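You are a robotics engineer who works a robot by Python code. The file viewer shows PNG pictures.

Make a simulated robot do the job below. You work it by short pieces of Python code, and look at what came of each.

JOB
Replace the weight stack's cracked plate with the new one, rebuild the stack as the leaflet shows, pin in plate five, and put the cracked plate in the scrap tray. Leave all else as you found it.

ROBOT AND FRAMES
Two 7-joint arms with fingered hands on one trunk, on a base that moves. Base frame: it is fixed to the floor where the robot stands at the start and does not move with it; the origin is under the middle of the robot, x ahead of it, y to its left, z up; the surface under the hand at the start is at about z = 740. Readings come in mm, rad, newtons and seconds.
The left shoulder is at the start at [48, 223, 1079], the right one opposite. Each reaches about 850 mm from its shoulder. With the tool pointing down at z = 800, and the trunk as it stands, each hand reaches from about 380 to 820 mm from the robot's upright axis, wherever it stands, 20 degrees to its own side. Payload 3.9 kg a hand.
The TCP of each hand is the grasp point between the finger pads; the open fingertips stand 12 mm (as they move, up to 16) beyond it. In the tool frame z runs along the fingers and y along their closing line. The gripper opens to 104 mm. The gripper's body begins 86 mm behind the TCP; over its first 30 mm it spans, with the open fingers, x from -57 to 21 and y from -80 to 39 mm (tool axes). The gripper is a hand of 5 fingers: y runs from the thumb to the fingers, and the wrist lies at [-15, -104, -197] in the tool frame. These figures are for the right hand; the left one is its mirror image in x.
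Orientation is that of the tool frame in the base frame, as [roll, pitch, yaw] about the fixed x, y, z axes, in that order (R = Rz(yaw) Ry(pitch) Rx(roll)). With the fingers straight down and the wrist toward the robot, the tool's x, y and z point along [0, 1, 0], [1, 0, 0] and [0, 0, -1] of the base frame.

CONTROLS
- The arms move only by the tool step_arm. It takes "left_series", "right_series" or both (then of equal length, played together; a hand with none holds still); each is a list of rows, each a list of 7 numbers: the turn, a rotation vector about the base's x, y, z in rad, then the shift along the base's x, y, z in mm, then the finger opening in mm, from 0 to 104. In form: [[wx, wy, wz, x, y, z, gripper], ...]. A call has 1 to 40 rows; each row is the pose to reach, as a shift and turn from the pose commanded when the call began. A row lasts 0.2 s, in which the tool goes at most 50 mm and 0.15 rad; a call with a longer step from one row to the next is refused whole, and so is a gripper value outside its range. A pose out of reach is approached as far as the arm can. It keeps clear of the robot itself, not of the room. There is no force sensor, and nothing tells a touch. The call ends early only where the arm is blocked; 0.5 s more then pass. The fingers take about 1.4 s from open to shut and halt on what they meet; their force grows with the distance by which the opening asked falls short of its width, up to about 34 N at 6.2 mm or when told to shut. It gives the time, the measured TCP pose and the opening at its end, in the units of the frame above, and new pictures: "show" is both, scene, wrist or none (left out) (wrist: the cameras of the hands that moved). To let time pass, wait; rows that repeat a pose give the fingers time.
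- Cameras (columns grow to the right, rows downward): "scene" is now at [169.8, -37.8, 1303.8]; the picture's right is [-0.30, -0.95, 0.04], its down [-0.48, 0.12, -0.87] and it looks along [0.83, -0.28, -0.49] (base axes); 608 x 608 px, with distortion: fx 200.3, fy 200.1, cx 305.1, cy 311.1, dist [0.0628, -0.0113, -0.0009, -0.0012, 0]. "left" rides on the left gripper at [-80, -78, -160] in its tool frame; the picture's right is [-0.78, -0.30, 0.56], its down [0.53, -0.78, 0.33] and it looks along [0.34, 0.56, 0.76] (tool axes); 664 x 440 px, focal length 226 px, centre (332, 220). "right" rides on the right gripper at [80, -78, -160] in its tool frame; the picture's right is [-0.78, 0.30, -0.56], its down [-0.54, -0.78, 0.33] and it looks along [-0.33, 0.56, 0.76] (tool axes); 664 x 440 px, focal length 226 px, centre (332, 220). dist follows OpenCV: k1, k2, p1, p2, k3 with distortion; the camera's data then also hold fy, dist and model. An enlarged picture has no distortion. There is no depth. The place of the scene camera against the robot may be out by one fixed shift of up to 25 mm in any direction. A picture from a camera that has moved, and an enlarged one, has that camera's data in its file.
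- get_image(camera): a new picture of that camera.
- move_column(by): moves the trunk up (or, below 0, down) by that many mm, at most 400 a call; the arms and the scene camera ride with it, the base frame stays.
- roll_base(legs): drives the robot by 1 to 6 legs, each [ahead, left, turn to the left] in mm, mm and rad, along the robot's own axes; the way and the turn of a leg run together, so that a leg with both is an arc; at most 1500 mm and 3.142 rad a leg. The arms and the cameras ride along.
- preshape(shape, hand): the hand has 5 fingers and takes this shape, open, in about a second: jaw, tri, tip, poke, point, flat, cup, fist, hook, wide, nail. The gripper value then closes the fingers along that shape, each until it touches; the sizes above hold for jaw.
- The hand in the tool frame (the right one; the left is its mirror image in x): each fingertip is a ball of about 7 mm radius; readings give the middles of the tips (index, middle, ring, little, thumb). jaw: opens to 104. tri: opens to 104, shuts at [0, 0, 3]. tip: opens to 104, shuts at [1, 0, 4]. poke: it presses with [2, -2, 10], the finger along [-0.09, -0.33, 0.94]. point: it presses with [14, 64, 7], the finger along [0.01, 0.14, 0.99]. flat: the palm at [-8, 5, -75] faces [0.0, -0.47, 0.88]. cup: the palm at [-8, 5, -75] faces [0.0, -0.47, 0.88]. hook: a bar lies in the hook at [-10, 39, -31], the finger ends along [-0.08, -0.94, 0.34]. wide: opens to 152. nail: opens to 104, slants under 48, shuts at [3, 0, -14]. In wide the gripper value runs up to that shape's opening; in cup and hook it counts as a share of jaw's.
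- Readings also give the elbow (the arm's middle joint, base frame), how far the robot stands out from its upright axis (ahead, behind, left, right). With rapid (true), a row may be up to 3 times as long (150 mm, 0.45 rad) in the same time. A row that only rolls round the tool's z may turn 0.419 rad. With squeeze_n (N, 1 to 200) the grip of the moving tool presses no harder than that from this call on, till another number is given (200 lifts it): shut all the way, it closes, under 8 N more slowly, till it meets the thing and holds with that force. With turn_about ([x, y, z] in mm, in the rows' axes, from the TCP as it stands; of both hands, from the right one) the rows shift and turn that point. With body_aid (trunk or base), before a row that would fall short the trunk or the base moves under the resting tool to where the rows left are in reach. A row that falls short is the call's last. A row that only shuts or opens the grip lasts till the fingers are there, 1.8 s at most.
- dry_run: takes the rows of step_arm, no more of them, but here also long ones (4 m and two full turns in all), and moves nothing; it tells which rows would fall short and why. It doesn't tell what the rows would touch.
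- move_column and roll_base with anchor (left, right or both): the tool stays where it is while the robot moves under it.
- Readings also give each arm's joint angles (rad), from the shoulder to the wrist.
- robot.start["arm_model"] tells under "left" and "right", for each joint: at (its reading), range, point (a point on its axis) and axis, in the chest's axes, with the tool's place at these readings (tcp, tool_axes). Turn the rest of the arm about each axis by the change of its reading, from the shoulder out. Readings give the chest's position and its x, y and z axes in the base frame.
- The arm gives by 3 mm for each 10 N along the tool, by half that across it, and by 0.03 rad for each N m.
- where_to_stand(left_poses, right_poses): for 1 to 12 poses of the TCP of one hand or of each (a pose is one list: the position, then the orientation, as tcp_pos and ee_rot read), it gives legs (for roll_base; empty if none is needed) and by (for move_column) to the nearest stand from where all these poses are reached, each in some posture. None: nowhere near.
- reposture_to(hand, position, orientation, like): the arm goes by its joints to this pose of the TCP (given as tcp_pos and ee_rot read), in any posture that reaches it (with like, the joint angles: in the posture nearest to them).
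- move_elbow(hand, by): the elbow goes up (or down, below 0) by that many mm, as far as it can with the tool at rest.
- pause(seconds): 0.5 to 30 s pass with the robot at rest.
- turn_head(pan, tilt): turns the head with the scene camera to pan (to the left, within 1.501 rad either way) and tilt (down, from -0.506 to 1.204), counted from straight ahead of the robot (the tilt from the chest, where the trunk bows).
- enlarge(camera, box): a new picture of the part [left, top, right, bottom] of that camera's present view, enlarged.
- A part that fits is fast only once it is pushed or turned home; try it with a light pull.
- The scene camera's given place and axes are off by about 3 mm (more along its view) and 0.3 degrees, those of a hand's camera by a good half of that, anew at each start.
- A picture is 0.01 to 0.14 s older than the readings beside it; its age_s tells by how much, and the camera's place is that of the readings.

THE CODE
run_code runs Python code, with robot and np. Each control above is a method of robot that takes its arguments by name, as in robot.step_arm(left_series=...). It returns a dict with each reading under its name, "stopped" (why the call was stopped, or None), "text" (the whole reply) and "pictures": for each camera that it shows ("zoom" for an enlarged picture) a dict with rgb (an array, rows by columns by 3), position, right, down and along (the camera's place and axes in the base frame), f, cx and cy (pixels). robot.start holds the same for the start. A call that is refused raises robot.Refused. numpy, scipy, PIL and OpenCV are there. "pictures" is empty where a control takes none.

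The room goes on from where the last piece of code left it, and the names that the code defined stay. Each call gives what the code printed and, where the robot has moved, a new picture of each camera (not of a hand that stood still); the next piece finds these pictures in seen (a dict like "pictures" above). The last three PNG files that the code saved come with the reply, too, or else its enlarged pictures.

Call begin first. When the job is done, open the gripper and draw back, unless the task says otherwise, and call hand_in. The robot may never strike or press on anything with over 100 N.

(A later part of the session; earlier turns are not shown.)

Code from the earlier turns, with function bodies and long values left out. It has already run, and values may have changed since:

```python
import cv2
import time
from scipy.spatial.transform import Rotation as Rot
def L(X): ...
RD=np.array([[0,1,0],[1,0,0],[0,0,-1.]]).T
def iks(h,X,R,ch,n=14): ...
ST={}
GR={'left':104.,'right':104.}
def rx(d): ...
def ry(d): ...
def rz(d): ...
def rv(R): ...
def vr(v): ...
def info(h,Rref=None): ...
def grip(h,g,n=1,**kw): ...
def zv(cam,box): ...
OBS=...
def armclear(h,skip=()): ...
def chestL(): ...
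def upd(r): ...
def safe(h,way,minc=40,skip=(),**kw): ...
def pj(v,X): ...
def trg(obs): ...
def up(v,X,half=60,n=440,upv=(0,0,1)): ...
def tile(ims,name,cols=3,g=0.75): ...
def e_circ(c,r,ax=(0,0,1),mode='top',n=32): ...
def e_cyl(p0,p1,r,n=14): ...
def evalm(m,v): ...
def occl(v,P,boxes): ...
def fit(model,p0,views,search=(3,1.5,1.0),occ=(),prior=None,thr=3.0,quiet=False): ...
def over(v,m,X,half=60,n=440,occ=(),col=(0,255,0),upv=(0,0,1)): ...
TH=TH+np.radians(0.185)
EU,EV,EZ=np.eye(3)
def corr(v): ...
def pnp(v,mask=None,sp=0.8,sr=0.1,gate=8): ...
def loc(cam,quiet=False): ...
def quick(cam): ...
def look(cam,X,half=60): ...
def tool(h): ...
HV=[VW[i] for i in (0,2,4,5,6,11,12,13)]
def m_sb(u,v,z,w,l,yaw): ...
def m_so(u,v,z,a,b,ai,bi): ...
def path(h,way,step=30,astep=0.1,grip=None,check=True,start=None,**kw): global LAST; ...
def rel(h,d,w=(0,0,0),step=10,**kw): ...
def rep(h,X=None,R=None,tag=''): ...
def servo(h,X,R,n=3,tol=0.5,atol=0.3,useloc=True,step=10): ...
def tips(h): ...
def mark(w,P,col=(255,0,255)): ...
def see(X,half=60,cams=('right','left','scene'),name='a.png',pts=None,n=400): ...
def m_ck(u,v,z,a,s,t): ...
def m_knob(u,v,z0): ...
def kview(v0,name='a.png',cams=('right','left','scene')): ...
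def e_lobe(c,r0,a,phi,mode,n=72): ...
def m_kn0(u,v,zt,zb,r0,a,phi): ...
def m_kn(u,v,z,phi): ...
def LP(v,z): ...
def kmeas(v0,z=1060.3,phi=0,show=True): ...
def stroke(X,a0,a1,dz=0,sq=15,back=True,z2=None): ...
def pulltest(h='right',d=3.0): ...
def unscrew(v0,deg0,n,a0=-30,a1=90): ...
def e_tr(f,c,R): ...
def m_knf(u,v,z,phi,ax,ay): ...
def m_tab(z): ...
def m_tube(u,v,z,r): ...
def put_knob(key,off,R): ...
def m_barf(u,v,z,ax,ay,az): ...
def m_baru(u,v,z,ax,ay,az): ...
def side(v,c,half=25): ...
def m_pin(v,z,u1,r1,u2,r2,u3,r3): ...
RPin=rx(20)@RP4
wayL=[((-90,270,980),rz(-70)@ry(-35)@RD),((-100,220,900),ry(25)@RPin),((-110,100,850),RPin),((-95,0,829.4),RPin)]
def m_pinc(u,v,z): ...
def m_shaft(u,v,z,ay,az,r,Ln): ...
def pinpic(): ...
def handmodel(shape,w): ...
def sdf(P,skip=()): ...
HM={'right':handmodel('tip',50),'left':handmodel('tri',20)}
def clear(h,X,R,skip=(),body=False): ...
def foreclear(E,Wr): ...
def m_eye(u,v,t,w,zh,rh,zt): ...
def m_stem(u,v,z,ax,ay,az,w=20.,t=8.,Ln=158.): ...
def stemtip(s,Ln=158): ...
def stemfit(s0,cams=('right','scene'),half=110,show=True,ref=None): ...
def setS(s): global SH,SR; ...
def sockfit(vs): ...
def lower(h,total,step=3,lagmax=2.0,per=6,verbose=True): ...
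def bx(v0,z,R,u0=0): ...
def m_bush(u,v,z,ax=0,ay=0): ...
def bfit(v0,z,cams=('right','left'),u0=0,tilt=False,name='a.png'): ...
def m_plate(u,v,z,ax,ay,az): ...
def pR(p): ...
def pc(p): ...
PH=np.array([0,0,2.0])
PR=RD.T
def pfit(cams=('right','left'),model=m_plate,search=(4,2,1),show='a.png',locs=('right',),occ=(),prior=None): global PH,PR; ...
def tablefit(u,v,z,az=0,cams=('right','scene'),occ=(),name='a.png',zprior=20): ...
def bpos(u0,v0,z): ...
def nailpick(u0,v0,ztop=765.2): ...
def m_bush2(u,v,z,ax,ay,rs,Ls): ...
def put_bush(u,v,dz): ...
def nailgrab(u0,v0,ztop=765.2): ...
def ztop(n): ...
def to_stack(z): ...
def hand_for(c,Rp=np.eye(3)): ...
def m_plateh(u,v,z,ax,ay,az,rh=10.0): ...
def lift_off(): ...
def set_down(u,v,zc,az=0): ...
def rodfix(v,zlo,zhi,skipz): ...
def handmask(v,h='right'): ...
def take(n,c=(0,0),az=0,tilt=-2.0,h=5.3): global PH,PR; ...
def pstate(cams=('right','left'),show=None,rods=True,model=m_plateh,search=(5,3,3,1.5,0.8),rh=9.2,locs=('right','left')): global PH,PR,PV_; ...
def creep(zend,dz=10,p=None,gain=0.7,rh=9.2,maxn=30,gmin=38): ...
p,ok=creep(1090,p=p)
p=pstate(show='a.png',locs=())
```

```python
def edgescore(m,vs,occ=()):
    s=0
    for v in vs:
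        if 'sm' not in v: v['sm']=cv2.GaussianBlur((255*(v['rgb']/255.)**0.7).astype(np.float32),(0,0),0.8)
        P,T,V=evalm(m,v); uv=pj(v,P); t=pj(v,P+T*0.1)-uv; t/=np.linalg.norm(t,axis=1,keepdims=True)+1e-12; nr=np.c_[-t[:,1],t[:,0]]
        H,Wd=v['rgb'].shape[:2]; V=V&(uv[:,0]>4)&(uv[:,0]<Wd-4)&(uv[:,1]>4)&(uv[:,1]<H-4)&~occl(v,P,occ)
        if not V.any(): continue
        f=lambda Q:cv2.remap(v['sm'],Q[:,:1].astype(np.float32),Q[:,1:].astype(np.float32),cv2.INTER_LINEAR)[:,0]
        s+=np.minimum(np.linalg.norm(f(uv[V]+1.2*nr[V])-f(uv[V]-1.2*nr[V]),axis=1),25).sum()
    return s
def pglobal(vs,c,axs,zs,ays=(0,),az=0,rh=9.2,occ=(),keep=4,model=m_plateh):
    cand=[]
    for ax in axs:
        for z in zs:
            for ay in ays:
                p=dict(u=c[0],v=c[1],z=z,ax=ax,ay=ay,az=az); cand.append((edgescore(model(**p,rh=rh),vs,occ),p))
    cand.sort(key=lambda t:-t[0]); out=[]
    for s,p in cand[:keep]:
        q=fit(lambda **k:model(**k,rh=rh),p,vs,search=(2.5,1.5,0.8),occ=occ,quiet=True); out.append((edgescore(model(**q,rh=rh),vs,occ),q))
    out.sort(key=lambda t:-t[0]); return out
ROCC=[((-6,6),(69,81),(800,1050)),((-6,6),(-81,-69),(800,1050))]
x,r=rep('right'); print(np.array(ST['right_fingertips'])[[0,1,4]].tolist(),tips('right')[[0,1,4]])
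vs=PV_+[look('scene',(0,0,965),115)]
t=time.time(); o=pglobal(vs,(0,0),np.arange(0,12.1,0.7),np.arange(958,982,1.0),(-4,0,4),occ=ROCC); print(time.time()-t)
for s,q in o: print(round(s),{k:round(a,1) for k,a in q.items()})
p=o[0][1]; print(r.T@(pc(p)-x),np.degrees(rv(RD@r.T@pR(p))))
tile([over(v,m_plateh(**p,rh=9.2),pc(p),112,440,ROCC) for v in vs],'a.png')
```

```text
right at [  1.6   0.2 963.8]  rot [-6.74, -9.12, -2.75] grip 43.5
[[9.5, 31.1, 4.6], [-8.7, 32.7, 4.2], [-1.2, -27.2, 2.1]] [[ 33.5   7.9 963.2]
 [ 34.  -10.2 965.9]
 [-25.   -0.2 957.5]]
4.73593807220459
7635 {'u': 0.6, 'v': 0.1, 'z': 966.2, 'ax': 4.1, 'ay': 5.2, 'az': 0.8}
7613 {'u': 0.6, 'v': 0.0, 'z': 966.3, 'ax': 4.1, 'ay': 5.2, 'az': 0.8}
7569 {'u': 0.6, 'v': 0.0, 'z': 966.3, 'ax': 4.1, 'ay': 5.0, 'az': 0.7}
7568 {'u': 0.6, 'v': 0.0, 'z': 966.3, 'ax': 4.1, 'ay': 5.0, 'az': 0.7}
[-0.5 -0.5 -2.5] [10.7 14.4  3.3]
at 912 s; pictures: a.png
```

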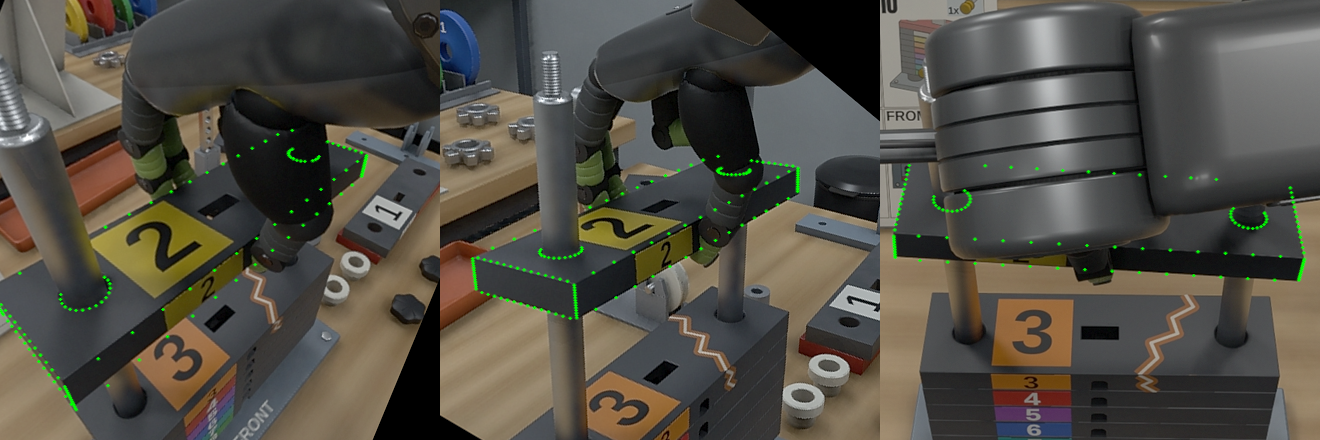

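```python
def pg(p0,cams=('right','left'),show='a.png',dzr=8,locs=('right','left'),axs=None):
    for c in locs: loc(c,True)
    vs=[look(k,pc(p0),115) for k in cams]
    o=pglobal(vs,(0,0),np.arange(-6.3,6.4,0.9) if axs is None else axs,np.arange(p0['z']-dzr,p0['z']+dzr+.1,1.2),(-4,0,4),occ=ROCC,keep=3); p=o[0][1]
    x,r=tool('right'); print('t%.0f score %d plate'%(ST['clock'],o[0][0]),pc(p),np.array([p['ax'],p['ay'],p['az']]),'| tcp',x,np.degrees(rv(r@RD.T)),'g',ST['right_grip_width'],'thumb',tips('right')[4])
    if show: tile([over(v,m_plateh(**p,rh=9.2),pc(p),112,440,ROCC) for v in vs],show,len(vs))
    return p
rel('right',(-0.8,0,0),w=(0,0,3),squeeze_n=16)
p=pg(p)
rel('right',(0,0,-4),w=(0,-1.5,0),step=2)
p=pg(p)
```

```text
t912 score 5824 plate [ -0.1   0.  969.4] [4.1 5.6 0.6] | tcp [  2.2  -0.2 967.6] [-6.6 -9.4 -0.4] g 44.4 thumb [-24.9  -0.7 961.2]
t913 score 5985 plate [  0.2   0.1 969.5] [4.1 4.2 0.3] | tcp [  2.5  -0.  967.7] [ -6.5 -10.7  -0.3] g 46.3 thumb [-24.4  -0.6 960.6]
at 913 s; pictures: scene, right, a.png
```

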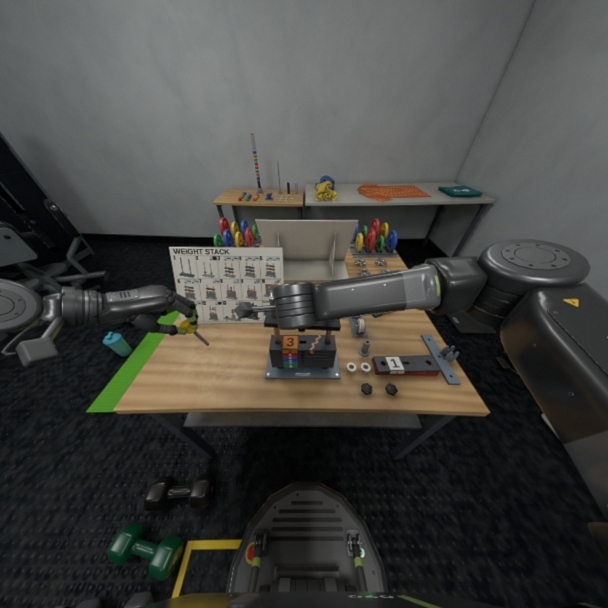

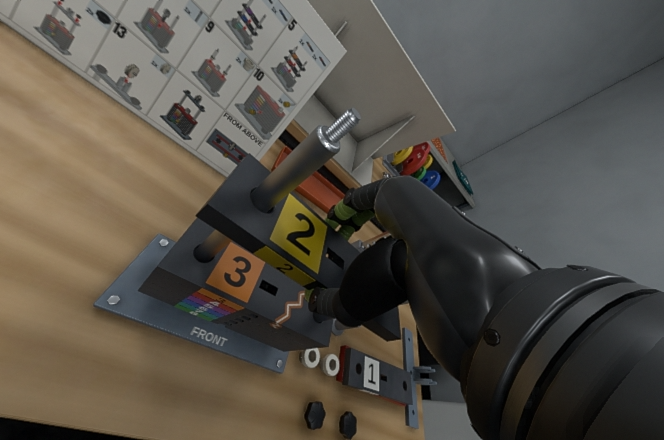

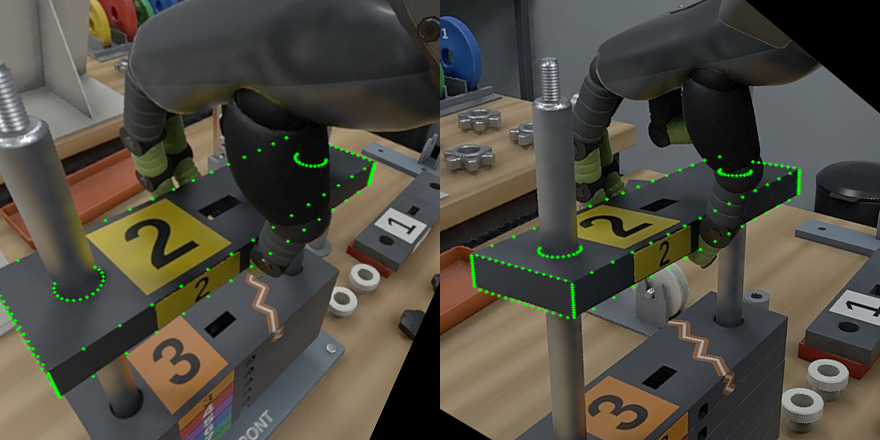

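```python
for i in range(4):
    rel('right',(0,0,-4),step=2); p=pg(p)
    if ST['right_grip_width']<30: break
```

```text
t914 score 5924 plate [ -0.1   0.4 963.2] [2.1 4.8 0.3] | tcp [  2.4   0.1 961.4] [ -6.7 -10.5  -0.3] g 46.3 thumb [-24.6  -0.5 954.4]
t915 score 5845 plate [ -0.1   0.2 959. ] [2.4 5.1 0.4] | tcp [  2.4  -0.2 957.5] [ -6.7 -10.4  -0.4] g 46.3 thumb [-24.5  -0.8 950.5]
t915 score 5760 plate [ -0.3   0.1 955.9] [2.5 5.1 0.4] | tcp [  2.4  -0.3 954.3] [ -6.7 -10.5  -0.4] g 46.3 thumb [-24.6  -0.8 947.4]
t916 score 5739 plate [ -0.    0.5 952.3] [2.1 5.4 0.4] | tcp [  2.6   0.1 950.6] [ -6.7 -10.5  -0.4] g 46.3 thumb [-24.4  -0.4 943.6]
at 916 s; pictures: scene, right, a.png
```

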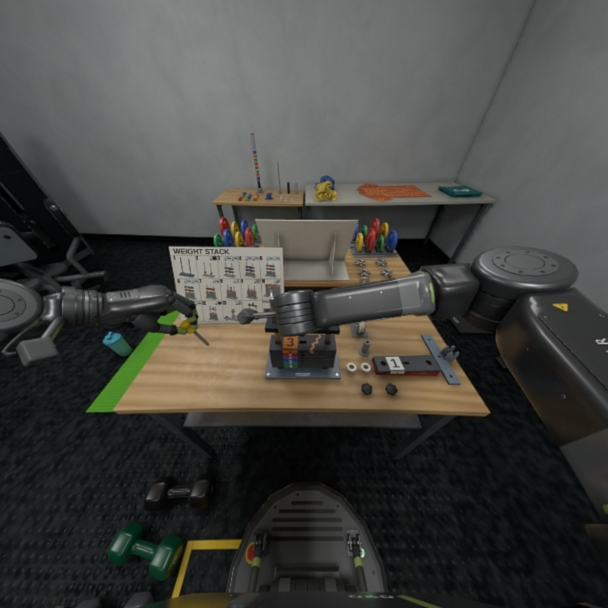

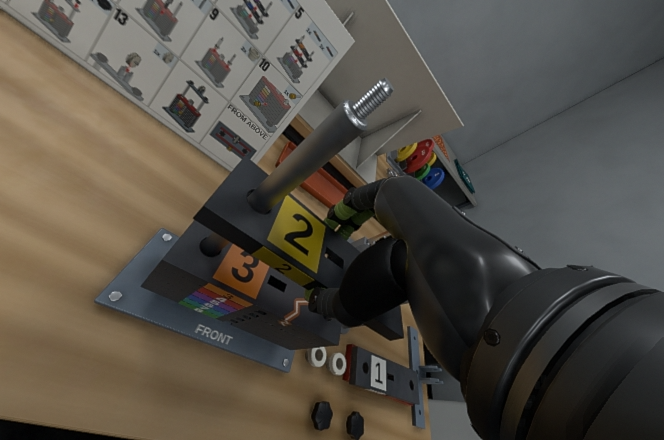

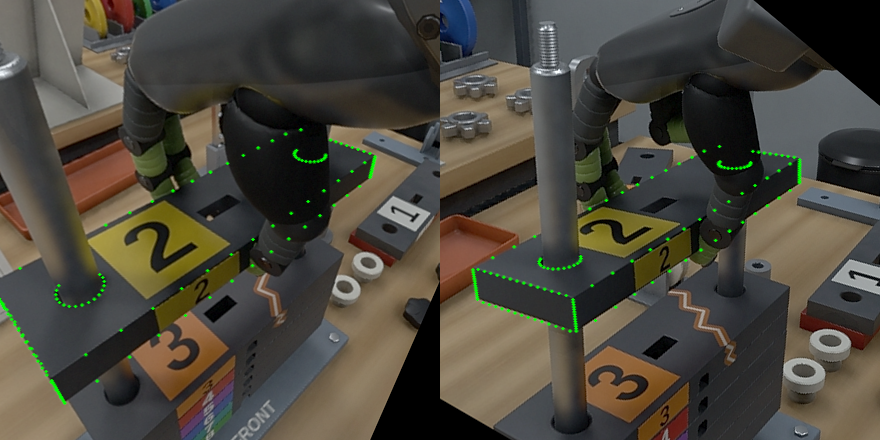

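```python
while tips('right')[4][2]>884:
    d=min(10,tips('right')[4][2]-883); rel('right',(0,0,-d),step=3); x,r=rep('right')
    if ST['right_grip_width']<30: break
p['z']=tool('right')[0][2]+1.7; p=pg(p); print(armclear('right'))
```

```text
right at [  3.3   0.7 940.1]  rot [-6.75, -10.5, -0.45] grip 46.6
 right at [  2.2   1.3 929.5]  rot [-6.69, -10.61, -0.39] grip 46.6
 right at [  2.3   1.  921.7]  rot [-6.69, -10.7, -0.34] grip 46.2
 right at [  2.    0.6 910.5]  rot [-6.58, -10.7, -0.2] grip 46.6
 right at [  1.6  -0.5 903.4]  rot [-6.49, -10.77, -0.24] grip 46.6
 right at [  1.7  -0.1 890.5]  rot [-6.61, -10.65, -0.25] grip 46.6
t923 score 5691 plate [  0.    0.2 892.6] [3.7 6.  0.5] | tcp [  2.2  -0.6 890.8] [ -6.6 -10.7  -0.3] g 46.6 thumb [-24.1   0.4 884. ]
(77, 'rodR')
at 923 s; pictures: scene, right, a.png
```

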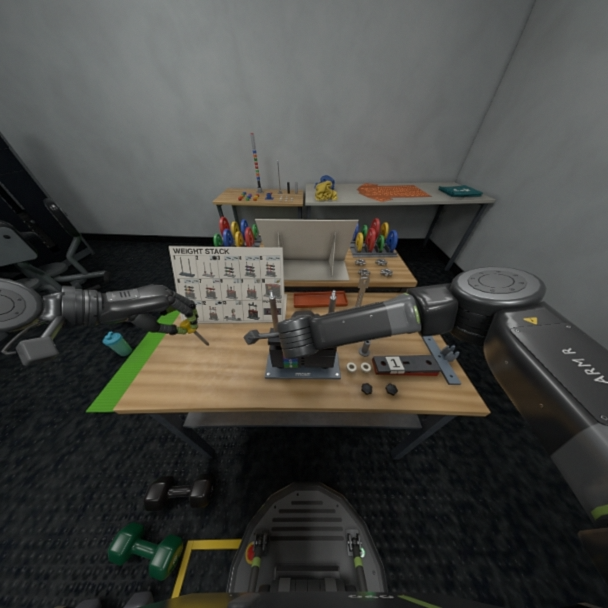

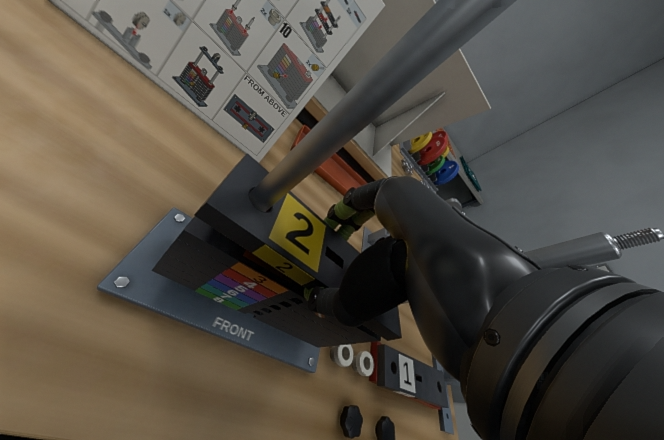

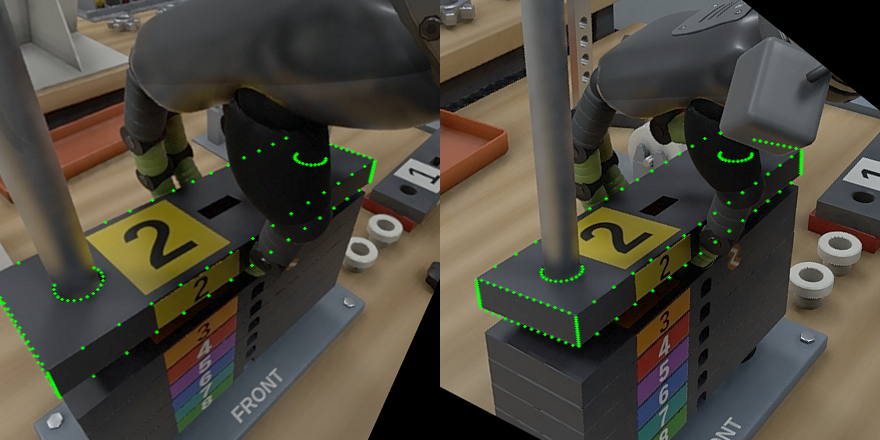

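```python
rel('right',(0,0,-2.5),step=1.3)
r=upd(robot.step_arm(right_series=[[0,0,0,0,0,0,g] for g in (44,47,50,53,56,59,62,66,72,80)])); GR['right']=80; print(r['stopped'],ST['right_grip_width'])
rel('right',(0,0,35),step=8)
path('right',[((0,3,960),RD),((0,3,1115),RD),((-20,-220,1115),RD)],step=25)
loc('left',True); vs=[look(c,(0,0,860),120) for c in('left','scene')]
p=fit(m_plate,dict(u=0,v=0,z=881.1,ax=0,ay=0,az=0),vs,search=(3,1.5,1))
tile([up(v,(0,0,860),120,440) for v in vs]+[cv2.resize(pinpic()['rgb'],(440,440))],'a.png',3)
```

```text
None 82.0
{'u': -0.03, 'v': 0.31, 'z': 880.96, 'ax': 0.01, 'ay': -0.13, 'az': 0.03} n 210 med 0.17 inl 0.91
at 934 s; pictures: scene, right, a.png
```

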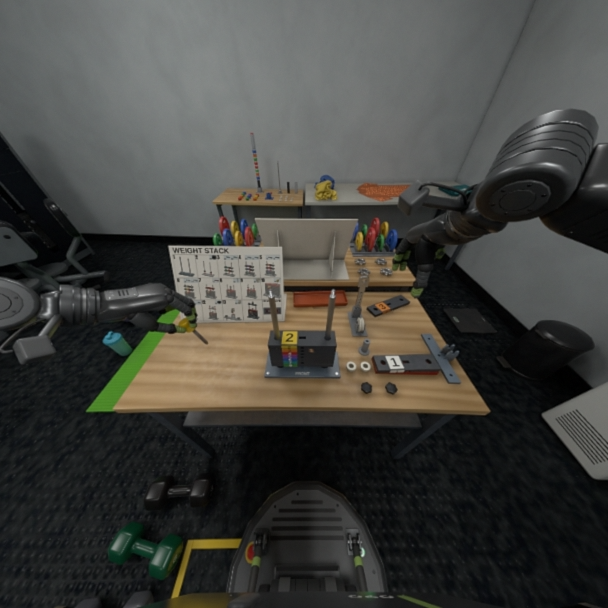

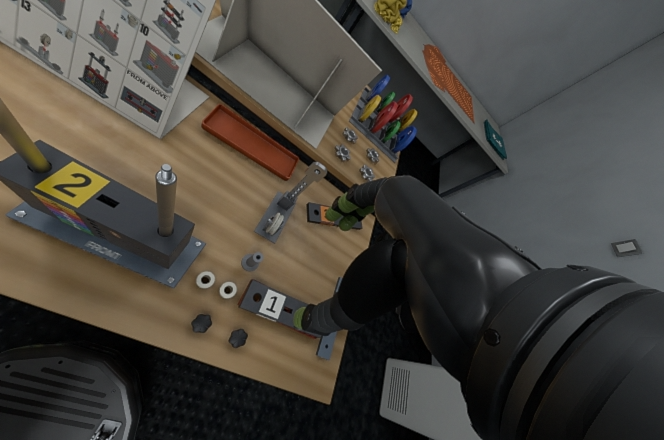

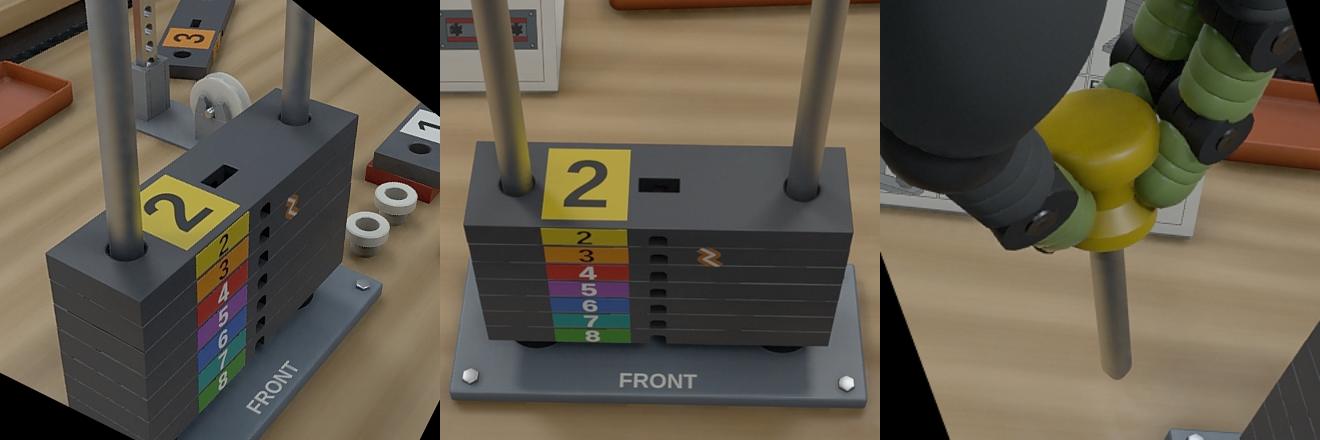

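```python
HM['right']=handmodel('tri',56); grip('right',56)
ROBS=((-50,-250,865),rz(65)@ry(-25)@RD)
safe('right',[((-50,-260,1000),rz(40)@ry(-15)@RD),ROBS],minc=25); info('right')
for X,R in wayL[:2]+[((-135,100,850),RPin),((-125,0,813.4),RPin)]:
    ok=path('left',[(X,R)],step=25); info('left',R)
    if not ok: break
def m_shaft(u,v,z,ay,az):
    R=rz(az)@ry(ay); c=np.array([u,v,z]); a=R[:,0]
    return [e_cyl(c+a*8,c+a*46,3.3,16),e_circ(c,11.8,a,'near'),e_circ(c-4*a,11.8,a,'near'),e_cyl(c-21*a,c-23*a,12.8,4)]
def pinfit(p0=None,glob=False,show='a.png',occ=()):
    loc('left',True);loc('right',True); x,r=tool('left'); c=x+r[:,2]*15.5
    vs=[look(k,c+(20,0,0),50) for k in('left','right','scene')]
    if glob:
        cand=[(edgescore(m_shaft(*(c+(0,dv,dz)),ay,az),vs,occ),dict(u=c[0],v=c[1]+dv,z=c[2]+dz,ay=ay,az=az)) for ay in range(-14,15,2) for az in range(-14,15,2) for dv,dz in [(az*0.2+k,-ay*0.2) for k in(-1.5,0,1.5)]]
        cand.sort(key=lambda t:-t[0]); starts=[q for _,q in cand[:4]]
    else: starts=[p0]
    res=[fit(m_shaft,q,vs,search=(2.5,1.5,0.8),quiet=True,occ=occ) for q in starts]; p=max(res,key=lambda q:edgescore(m_shaft(**q),vs,occ))
    a=(rz(p['az'])@ry(p['ay']))[:,0]; tip=pc(p)+a*52; print({k:round(t,1) for k,t in p.items()},'tip',tip,'tcp',x)
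    if show: tile([over(v,m_shaft(**p),c+(20,0,0),50,440,occ) for v in vs],show)
    return p,tip,vs
pp,tip,vs=pinfit(glob=True)
```

```text
right pos [ -48.6 -247.3  865. ] rot [ 14.5 -22.2  64. ] grip 55.6 elbow [-365. -547. 1101.] q [1.0, 1.25, -1.35, 1.76, 2.46, -0.56, -1.4] t 938.8
left pos [-88.9 269.3 981.6] rot [0.2 0.1 0.1] grip 12.7 elbow [-429.  527. 1152.] q [1.19, 1.49, -1.38, 1.78, 2.82, -0.9, -1.6] t 940.3
left pos [-101.2  219.1  898.5] rot [ 0.   0.1 -0.3] grip 12.7 elbow [-441.  528. 1143.] q [0.92, 1.5, -1.44, 2.36, 0.45, -0.27, -0.8] t 943.8
left pos [-134.3  102.   849.5] rot [ 0.  -0.5  0.1] grip 12.8 elbow [-422.  471.  986.] q [0.31, 1.02, -1.32, 2.28, -1.04, -0.67, -0.17] t 945.6
left pos [-125.2    0.2  814.4] rot [ 0.2 -0.1  0.2] grip 12.8 elbow [-390.  386.  908.] q [0.35, 0.65, -1.4, 2.08, -0.95, -0.76, -0.38] t 947.0
{'u': -111.7, 'v': 0.9, 'z': 813.6, 'ay': 8.1, 'az': 9.8} tip [-61.    9.7 806.3] tcp [-126.3   -1.3  814.2]
at 947 s; pictures: scene, right, left, a.png
```

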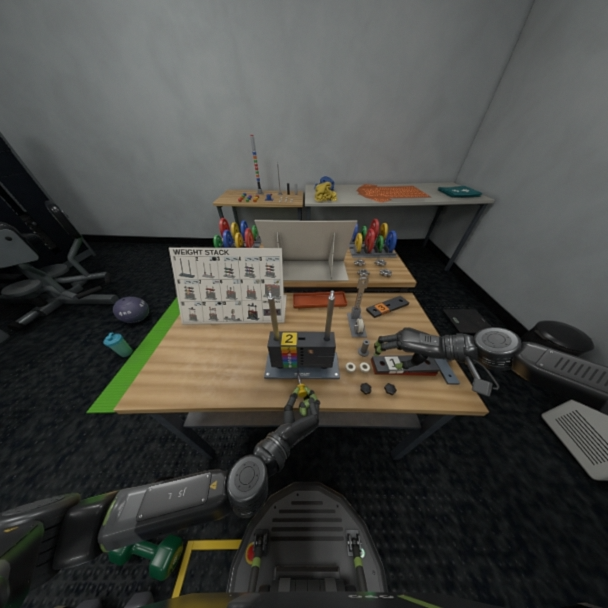

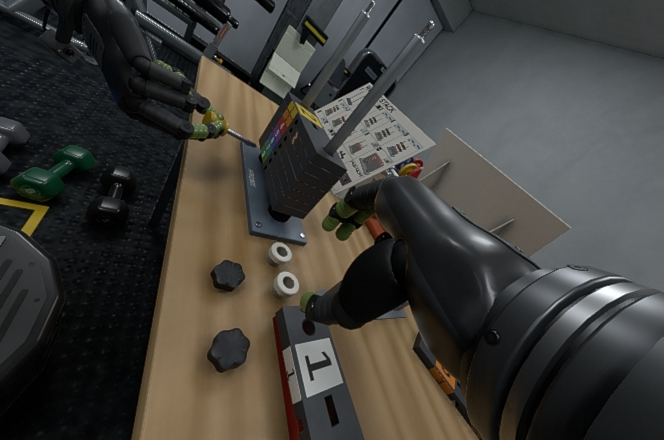

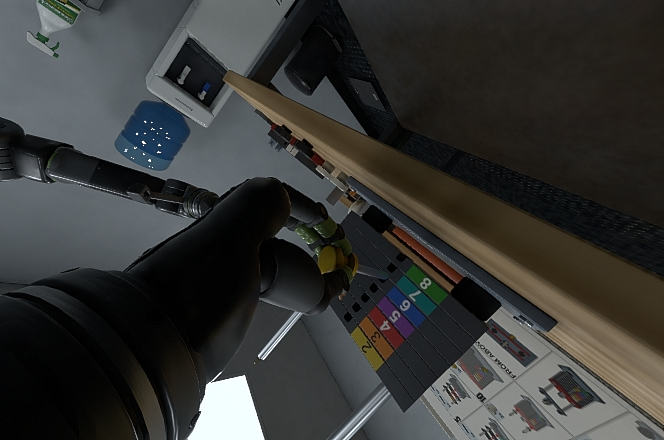

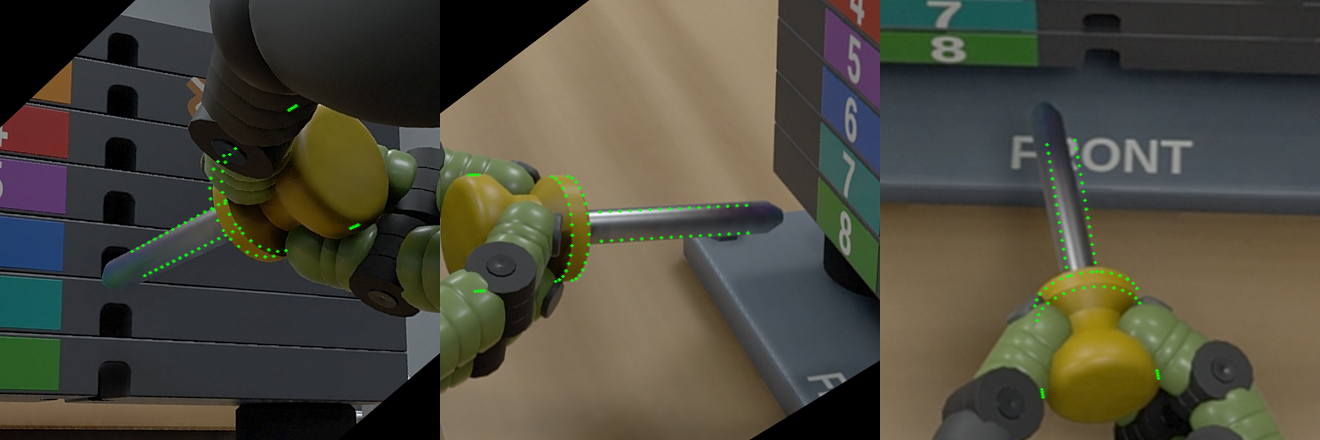

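```python
x,r=tool('left'); c=x+r[:,2]*15.5
ws=[up(v,c+(20,0,0),50,440) for v in vs]
tp,e=trg([(ws[0],(104,283)),(ws[1],(343,216)),(ws[2],(161,103))]); print(tp,e)
print(trg([(ws[0],(104,283)),(ws[1],(343,216))]))
def m_shaft(u,v,z,ay,az,r=3.5):
    R=rz(az)@ry(ay); c=np.array([u,v,z]); a=R[:,0]
    return [e_cyl(c+a*10,c+a*47,r,30),e_circ(c,11.8,a,'near',16)]
d=tp-pc(pp); q=fit(m_shaft,dict(pp,ay=np.degrees(np.arctan2(-d[2],np.hypot(*d[:2]))),az=np.degrees(np.arctan2(d[1],d[0])),r=3.5),vs,search=(1.5,1,0.8)); print(np.linalg.norm(tp-pc(q)))
tile([over(v,m_shaft(**q),c+(20,0,0),50,440) for v in vs],'a.png')
```

```text
[-55.4  13.6 804.1] [0.8 0.6 0.7]
(array([-55.9,  13.5, 803.9]), array([0.5, 0.5]))
{'u': -111.91, 'v': 1.22, 'z': 812.62, 'ay': 9.07, 'az': 12.45, 'r': 4.05} n 175 med 0.08 inl 0.91
58.51826703846796
at 947 s; pictures: a.png
```

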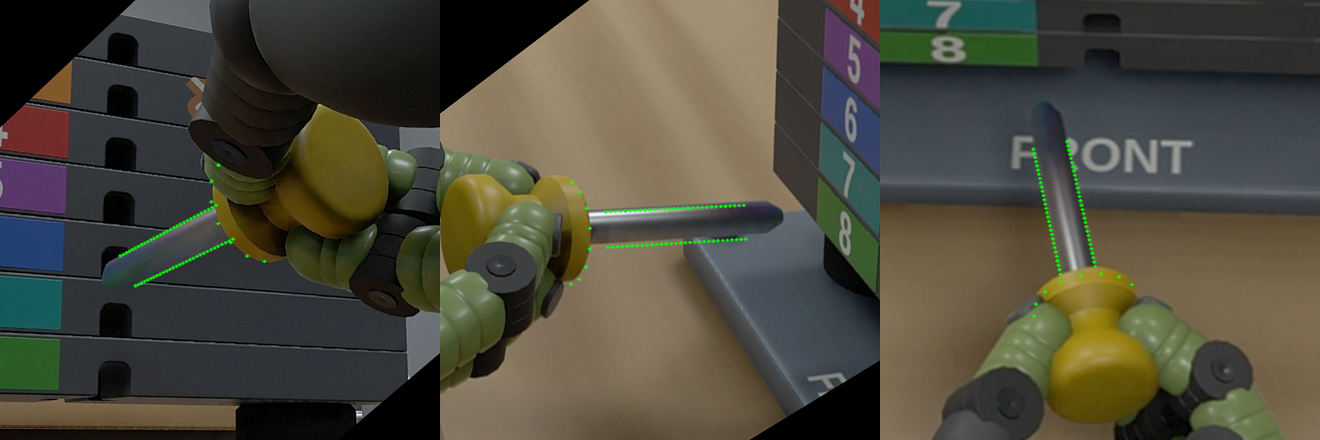

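```python
def m_shaft(u,v,z,ay,az,r=4.0):
    R=rz(az)@ry(ay); c=np.array([u,v,z]); a=R[:,0]
    return [e_cyl(c+a*10,c+a*49,r,30),e_circ(c,11.8,a,'near',24)]
def setpin(q):
    global PINH,PINA
    x,r=tool('left'); PINH=r.T@(pc(q)-x); PINA=r.T@(rz(q['az'])@ry(q['ay']))[:,0]
def pinmeas(show='a.png'):
    loc('left',True);loc('right',True); x,r=tool('left'); c=x+r@PINH; a=r@PINA
    vs=[look(k,c+(30,0,0),45) for k in('left','right','scene')]; occ=[((-28.5,29),(-100,100),(770,921))]
    q=dict(u=c[0],v=c[1],z=c[2],ay=np.degrees(-np.arcsin(a[2])),az=np.degrees(np.arctan2(a[1],a[0])))
    q=fit(m_shaft,q,vs,search=(3,2,1.2,0.8),occ=occ,prior=dict(u=1.0)); setpin(q)
    tip=pc(q)+58.5*(r@PINA); print('tip',tip,'tcp',x)
    if show: tile([over(v,m_shaft(**q),c+(35,0,0),45,440,occ) for v in vs],show)
    return q,tip,vs
def pin_to(c,step=8):
    x,r=tool('left'); a=r@PINA; w=np.cross(a,EU); w=w/max(np.linalg.norm(w),1e-9)*np.arccos(np.clip(a@EU,-1,1)); R=vr(w)@r; X=np.array(c,float)-R@PINH
    print('clear',clear('left',X,R,skip=('stack',))); return path('left',[(X,R)],step=step,astep=0.07,start=(x,r))
setpin(q); pin_to((-105,0,813.4)); pin_to((-94,0,813.4)); info('left',RPin)
q,tip,vs=pinmeas()
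```

```text
clear (41, 'table', (9, 36, -33))
clear (38, 'table', (9, 36, -33))
left pos [-108.6    1.1  812. ] rot [  0.1  -9.4 -12.2] grip 12.0 elbow [-388.  408.  921.] q [0.37, 0.73, -1.35, 1.95, -1.41, -0.46, 0.01] t 949.4
{'u': -95.03, 'v': 0.32, 'z': 812.8, 'ay': -0.66, 'az': -0.17} n 174 med 0.14 inl 0.90
tip [-36.5   0.2 813.5] tcp [-109.1    0.9  812.2]
at 949 s; pictures: scene, left, a.png
```

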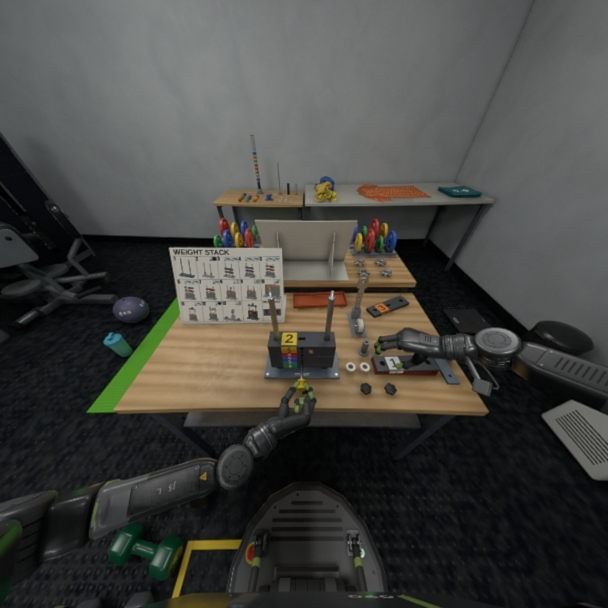

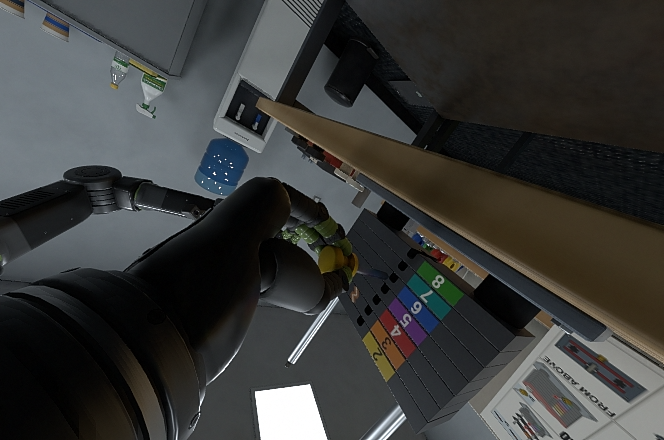

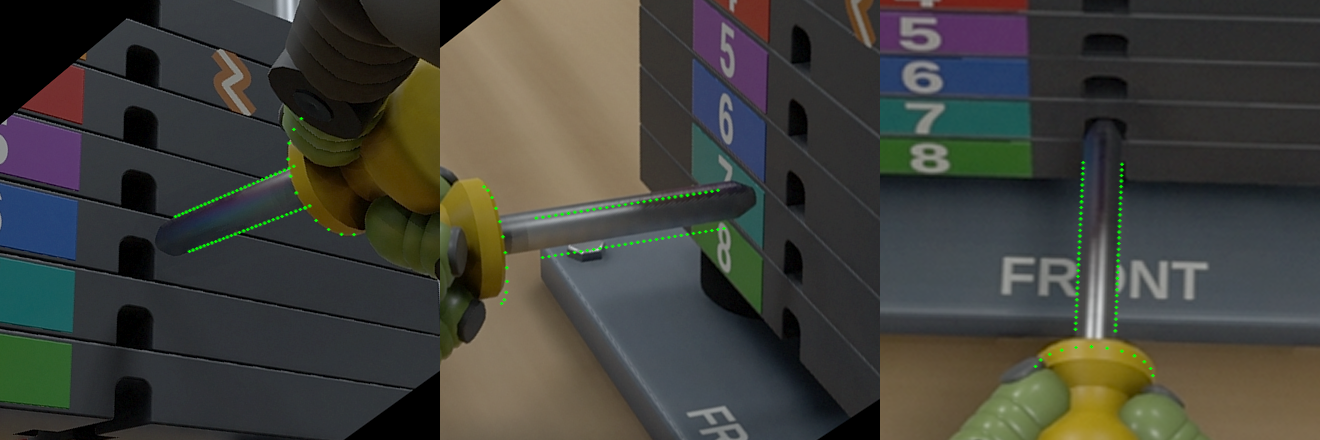

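```python
def push(h,dirv,total,per=8,step=3,lagmax=2.5):
    dirv=np.array(dirv,float); x0=tool(h)[0]; done=0
    while done<total-1e-6:
        d=min(per,total-done); rel(h,dirv*d,step=step); done+=d; x=tool(h)[0]; lag=done-(x-x0)@dirv
        print('  %.0f lag %.1f'%(done,lag),x,ST[h+'_grip_width'])
        if lag>lagmax: return False
    return True
rel('left',(0,-0.2,0.3))
ok=push('left',EU,56,per=8)
q,tip,vs=pinmeas()
```

```text
8 lag 0.8 [-101.7    0.9  812.4] 12.0
  16 lag 0.2 [-93.1   1.  812.7] 12.0
  24 lag 0.0 [-84.9   1.4 812.6] 12.0
  32 lag 0.2 [-77.1   1.3 813.2] 10.8
  40 lag 0.6 [-69.5   1.3 813.3] 10.8
  48 lag 1.1 [-62.1   2.  812.1] 11.4
  56 lag 0.4 [-53.3   1.5 813.7] 11.4
{'u': -38.96, 'v': -0.5, 'z': 815.27, 'ay': 0.66, 'az': -4.94} n 37 med 0.25 inl 0.76
tip [ 19.3  -5.5 814.6] tcp [-54.2   1.4 813.2]
at 956 s; pictures: scene, left, a.png
```

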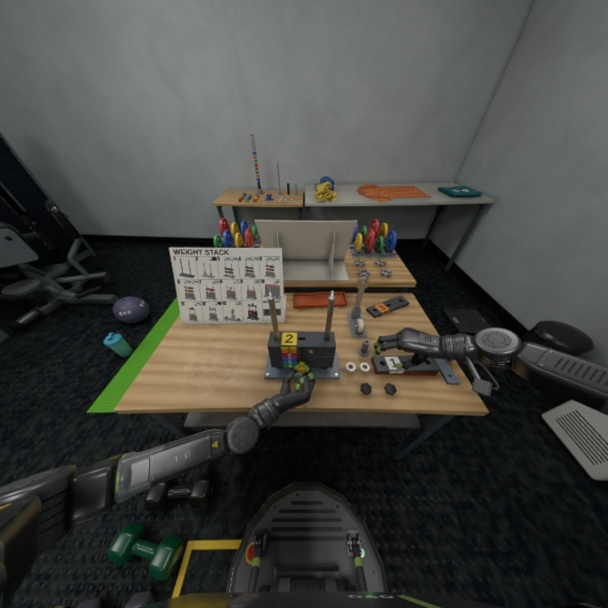

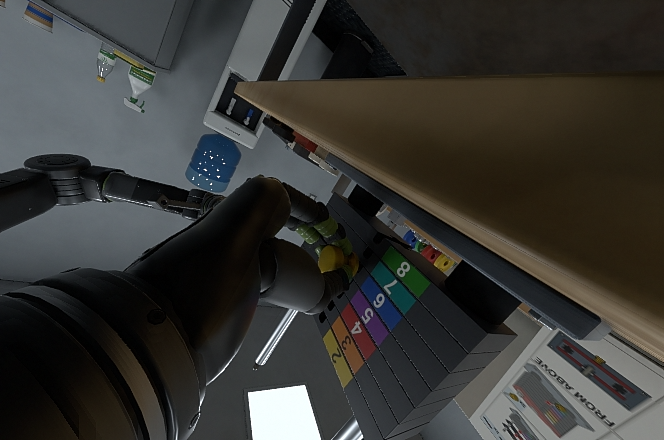

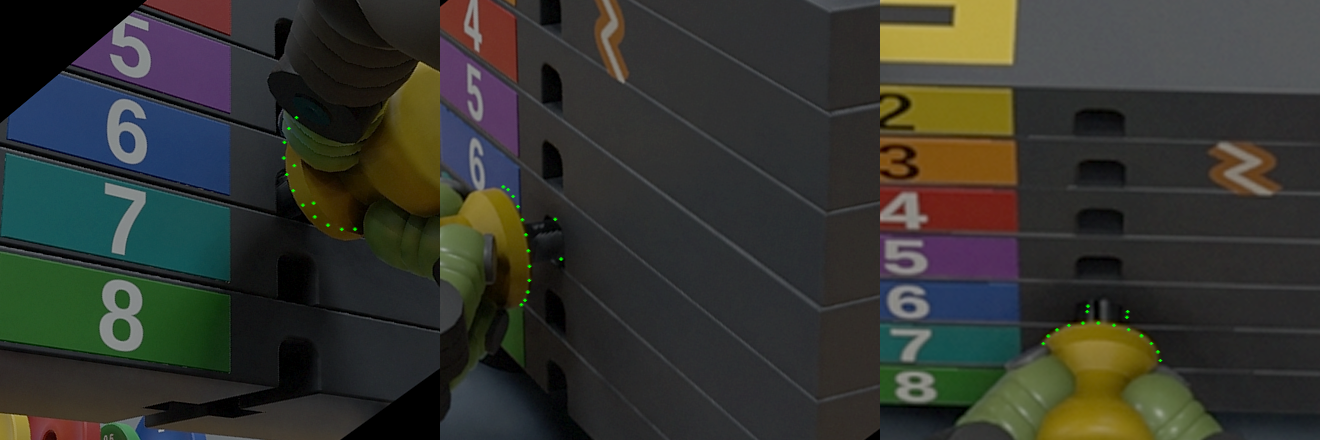

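```python
grip('left',46); rel('left',(-55,0,0),step=10)
OBS['pin']=((-66,-29),(-13,13),(800,827))
path('left',[((-120,100,860),RPin),wayL[1],wayL[0],((-60,250,1000),rx(-22)@RD)],step=25); info('left')
ptube=fit(lambda u,v,z,r:[e_circ((u,v,z),r),e_cyl((u,v,755),(u,v,795),r)],dict(u=60,v=-225,z=805,r=11),HV,search=(3,1.5,0.8))
CYL={'rodL':(0,75,8,1067),'rodR':(0,-75,8,1067),'tube':(60,-225,11.5,806),'kR':(-84.3,-200,17.5,761),'kL':(-85.8,-276,17.5,761),'bL':(-17,-161.4,16,765),'bR':(-15.2,-209.2,16,765)}
OBS['barP']=((-60,142),(-499,-462),(740,751)); OBS['forkP']=((26,57),(-523,-488),(740,795))
def sdf(P,skip=()):
    out={}
    for k,b in OBS.items():
        if k in skip: continue
        if k in CYL:
            c=CYL[k]; out[k]=np.hypot(np.maximum(np.hypot(P[:,0]-c[0],P[:,1]-c[1])-c[2],0),np.maximum(P[:,2]-c[3],0))
        else:
            b=np.array(b,float); out[k]=np.linalg.norm(np.maximum(np.maximum(b[:,0]-P,P-b[:,1]),0),axis=1)
    return out
LEAN=22; VP=89
def two(c,az=0,lean=None,h=8.0,Rp=None):
    "hand poses for a plate centred at c, fingertip middles h above its underside"
    lean=LEAN if lean is None else lean; Rp=rz(az) if Rp is None else Rp; o={}
    for hd,s in(('left',1),('right',-1)):
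        R=Rp@rx(-s*lean)@RD; o[hd]=(np.array(c,float)+Rp@[0,s*VP,h-8]-3.6*R[:,2],R)
    return o
HM['left']=handmodel('tip',72);HM['right']=handmodel('tip',72)
for nm,c,az in (('stack2',(0,0,881),0),('stack3',(0,0,865),0),('top',(0,0,1095),0),('pile1',(-1.5,-344,764.5),2.7),('pile1s',(-10,-350,764.5),0),('pile2',(-6,-348,780.5),2),('pile3',(-6,-348,796.5),2),('pileup',(-6,-348,1095),2)):
    T=two(c,az)
    for hd in T:
        s=iks(hd,*T[hd],chestL(),n=10)[:1]
        print(nm,hd,clear(hd,*T[hd],skip=('stack','pile','table')),[(np.round(q,1).tolist(),round(m,2),P[3].round().tolist(),foreclear(P[3],P[5])) for q,m,P in s])
```

```text
left pos [ -58.4  250.7 1000.4] rot [-22.1  -0.    0.3] grip 46.2 elbow [-404.  523. 1151.] q [1.31, 1.41, -1.2, 2.14, 1.35, -0.95, 0.92] t 968.8
{'u': 60.03, 'v': -224.79, 'z': 800.5, 'r': 10.89} n 475 med 0.11 inl 0.91
stack2 left (20, 'rodL', (-9, 5, -33)) [([0.5, 0.2, -0.3, 2.0, 0.4, -1.5, 0.6], 0.47, [-328.0, 274.0, 881.0], (89, 'rodL'))]
stack2 right (20, 'rodR', (-9, 5, -33)) [([0.5, 0.2, -0.4, 2.0, 0.4, -1.5, 0.7], 0.49, [-314.0, -310.0, 887.0], (89, 'rodR'))]
stack3 left (20, 'rodL', (-9, 5, -33)) [([0.4, 0.2, -0.3, 1.9, 0.4, -1.5, 0.6], 0.52, [-336.0, 277.0, 877.0], (89, 'rodL'))]
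stack3 right (20, 'rodR', (-9, 5, -33)) [([1.0, 0.7, -1.2, 1.9, -2.5, 1.1, -1.8], 0.37, [-251.0, -442.0, 1026.0], (89, 'rodR'))]
top left (39, 'rodL', (0, -43, 4)) [([1.6, 0.8, -1.2, 2.0, -1.9, 1.3, -1.9], 0.56, [-238.0, 431.0, 1176.0], (201, 'rodL'))]
top right (39, 'rodR', (0, -43, 4)) [([2.1, 0.7, -1.8, 1.9, 1.4, -1.0, 1.5], 0.56, [-240.0, -449.0, 1276.0], (201, 'rodR'))]
pile1 left (2, 'tube', (3, 51, -33)) [([1.3, -0.3, -2.0, 1.1, -2.5, 0.9, -1.1], 0.13, [-180.0, 100.0, 1064.0], (72, 'stack'))]
pile1 right (-5, 'forkP', (-48, 22, -53)) [([0.9, 1.2, -1.3, 1.3, 2.0, -0.5, -0.2], 0.88, [-368.0, -542.0, 1081.0], (144, 'forkP'))]
pile1s left (11, 'kL', (0, -43, 4)) [([1.3, -0.3, -1.9, 1.1, -2.5, 0.9, -1.2], 0.13, [-180.0, 100.0, 1062.0], (73, 'stack'))]
pile1s right (-2, 'forkP', (-30, 30, -42)) [([0.9, 1.3, -1.4, 1.4, 2.0, -0.4, -0.1], 0.89, [-378.0, -549.0, 1093.0], (154, 'barP'))]
pile2 left (10, 'tube', (3, 51, -33)) [([1.3, -0.3, -1.9, 1.1, -2.5, 0.9, -1.1], 0.14, [-176.0, 102.0, 1073.0], (77, 'rodR'))]
pile2 right (9, 'forkP', (-30, 30, -42)) [([0.9, 1.3, -1.3, 1.4, 2.0, -0.5, -0.2], 0.89, [-375.0, -549.0, 1096.0], (161, 'forkP'))]
pile3 left (16, 'tube', (1, 48, -10)) [([1.4, -0.3, -1.9, 1.1, -2.5, 0.9, -1.1], 0.15, [-172.0, 105.0, 1083.0], (76, 'rodR'))]
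pile3 right (24, 'forkP', (-30, 30, -42)) [([1.0, 1.3, -1.3, 1.4, 2.0, -0.5, -0.1], 0.91, [-378.0, -551.0, 1104.0], (174, 'forkP'))]
pileup left (118, 'rodR', (-48, 22, -53)) [([2.0, -0.2, -1.6, 1.3, -1.9, 1.2, -1.4], 0.21, [-173.0, 124.0, 1271.0], (192, 'rodR'))]
pileup right (297, 'forkP', (0, 43, 4)) [([1.8, 1.4, -1.5, 1.6, 1.8, -1.2, 0.3], 0.84, [-392.0, -561.0, 1186.0], (448, 'forkP'))]
at 969 s; pictures: scene, left
```

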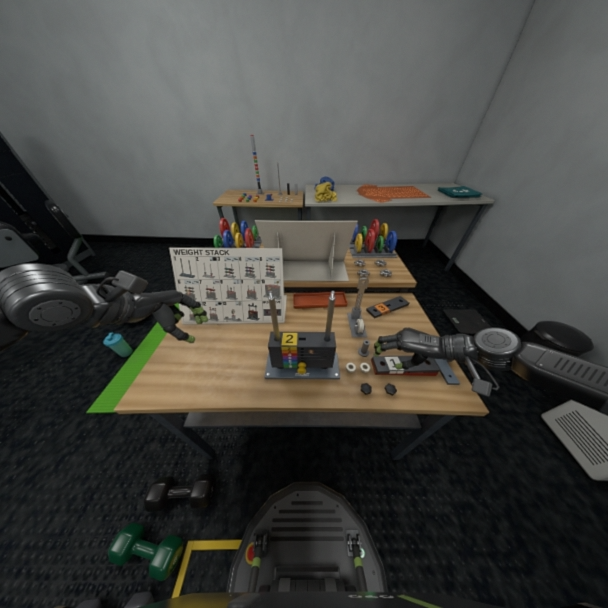

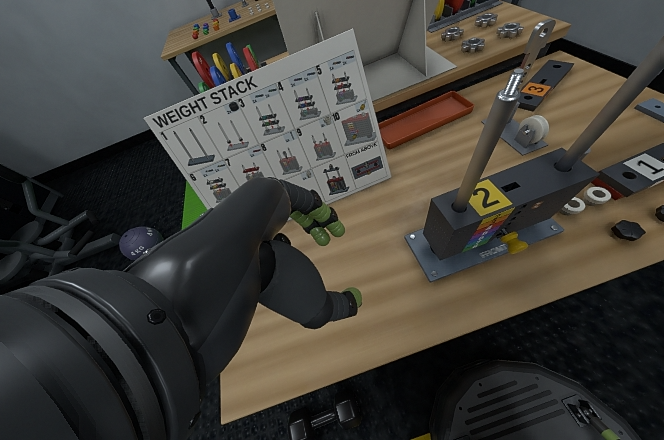

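```python
CYL['tube']=(60,-225,11,800.5)
path('right',[((-50,-260,960),rz(40)@ry(-15)@RD),((-40,-240,1010),rx(22)@RD)],step=25)
path('left',[((-50,300,1010),rx(-22)@RD)],step=25)
r=upd(robot.roll_base(legs=[[0,-80,0]])); x,y,h=r['robot x, y, heading']; print(r['stopped'],L([x,y,0]),h-TH)
for hd in('left','right'):
    upd(robot.preshape(shape='tip',hand=hd)); grip(hd,76)
loc('left');loc('right'); info('left');info('right')
q=corr(zv('scene',[152,150,456,454])); q0=dict(q)
C,R,n,e,sd=pnp(q,None,3,0.3,gate=10); print('scene',C-q0['C'],np.degrees(rv(q0['R'].T@R)),n,e)
tile([np.zeros((8,8,3),np.uint8)],'a.png',1)
```

```text
None [-493.  -98.    0.] 0.007724893330540272
loc left n 158 e 0.34 sd [0.1 0.1 0.1] tcp [ -50.8  218.9 1010.2] vs reading [-0.2 -1.   0.3]
loc right n 105 e 0.44 sd [0.1 0.2 0.1] tcp [ -40.3 -319.5 1009.8] vs reading [ 0.1 -0.1  1.2]
left pos [ -50.7  219.9 1009.9] rot [-21.8  -0.   -0.2] grip 76.4 elbow [-423.  446. 1157.] q [1.31, 1.47, -1.18, 2.03, 1.51, -0.94, 0.69] t 978.8
right pos [ -40.4 -319.4 1008.6] rot [22.1  0.1 -0.1] grip 78.3 elbow [-348. -631. 1160.] q [1.53, 1.26, -1.4, 2.15, 1.26, -1.0, 1.11] t 978.8
scene [-0.2 -0.1 -0.2] [ 0. -0.  0.] 162 0.26733726607516745
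at 979 s; pictures: scene, right, left, a.png
```

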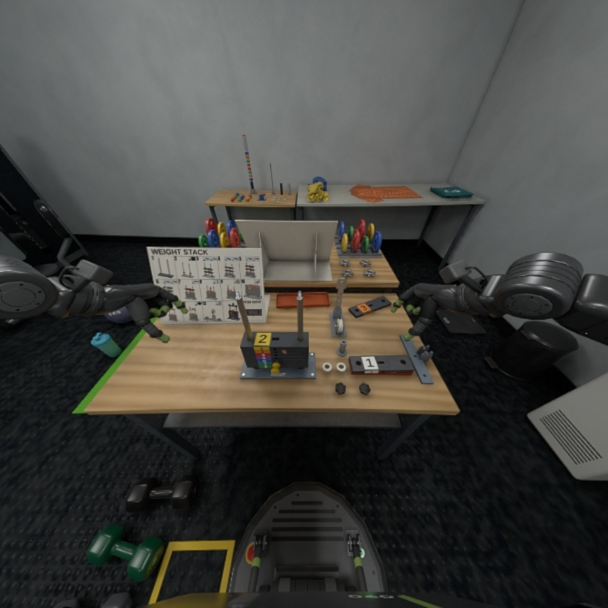

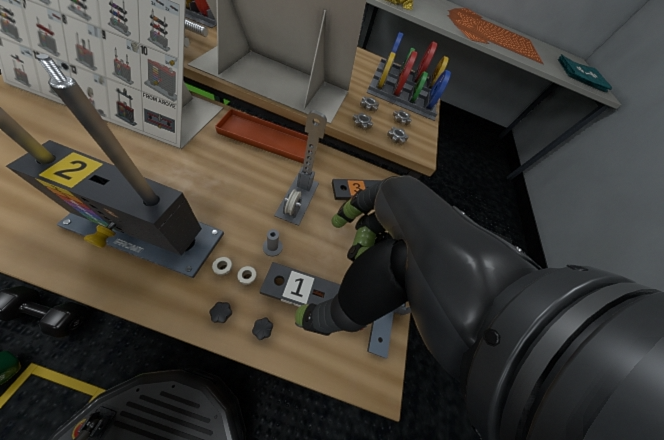

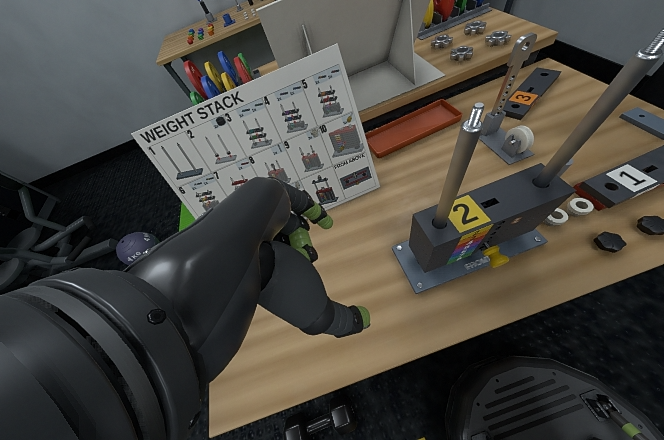

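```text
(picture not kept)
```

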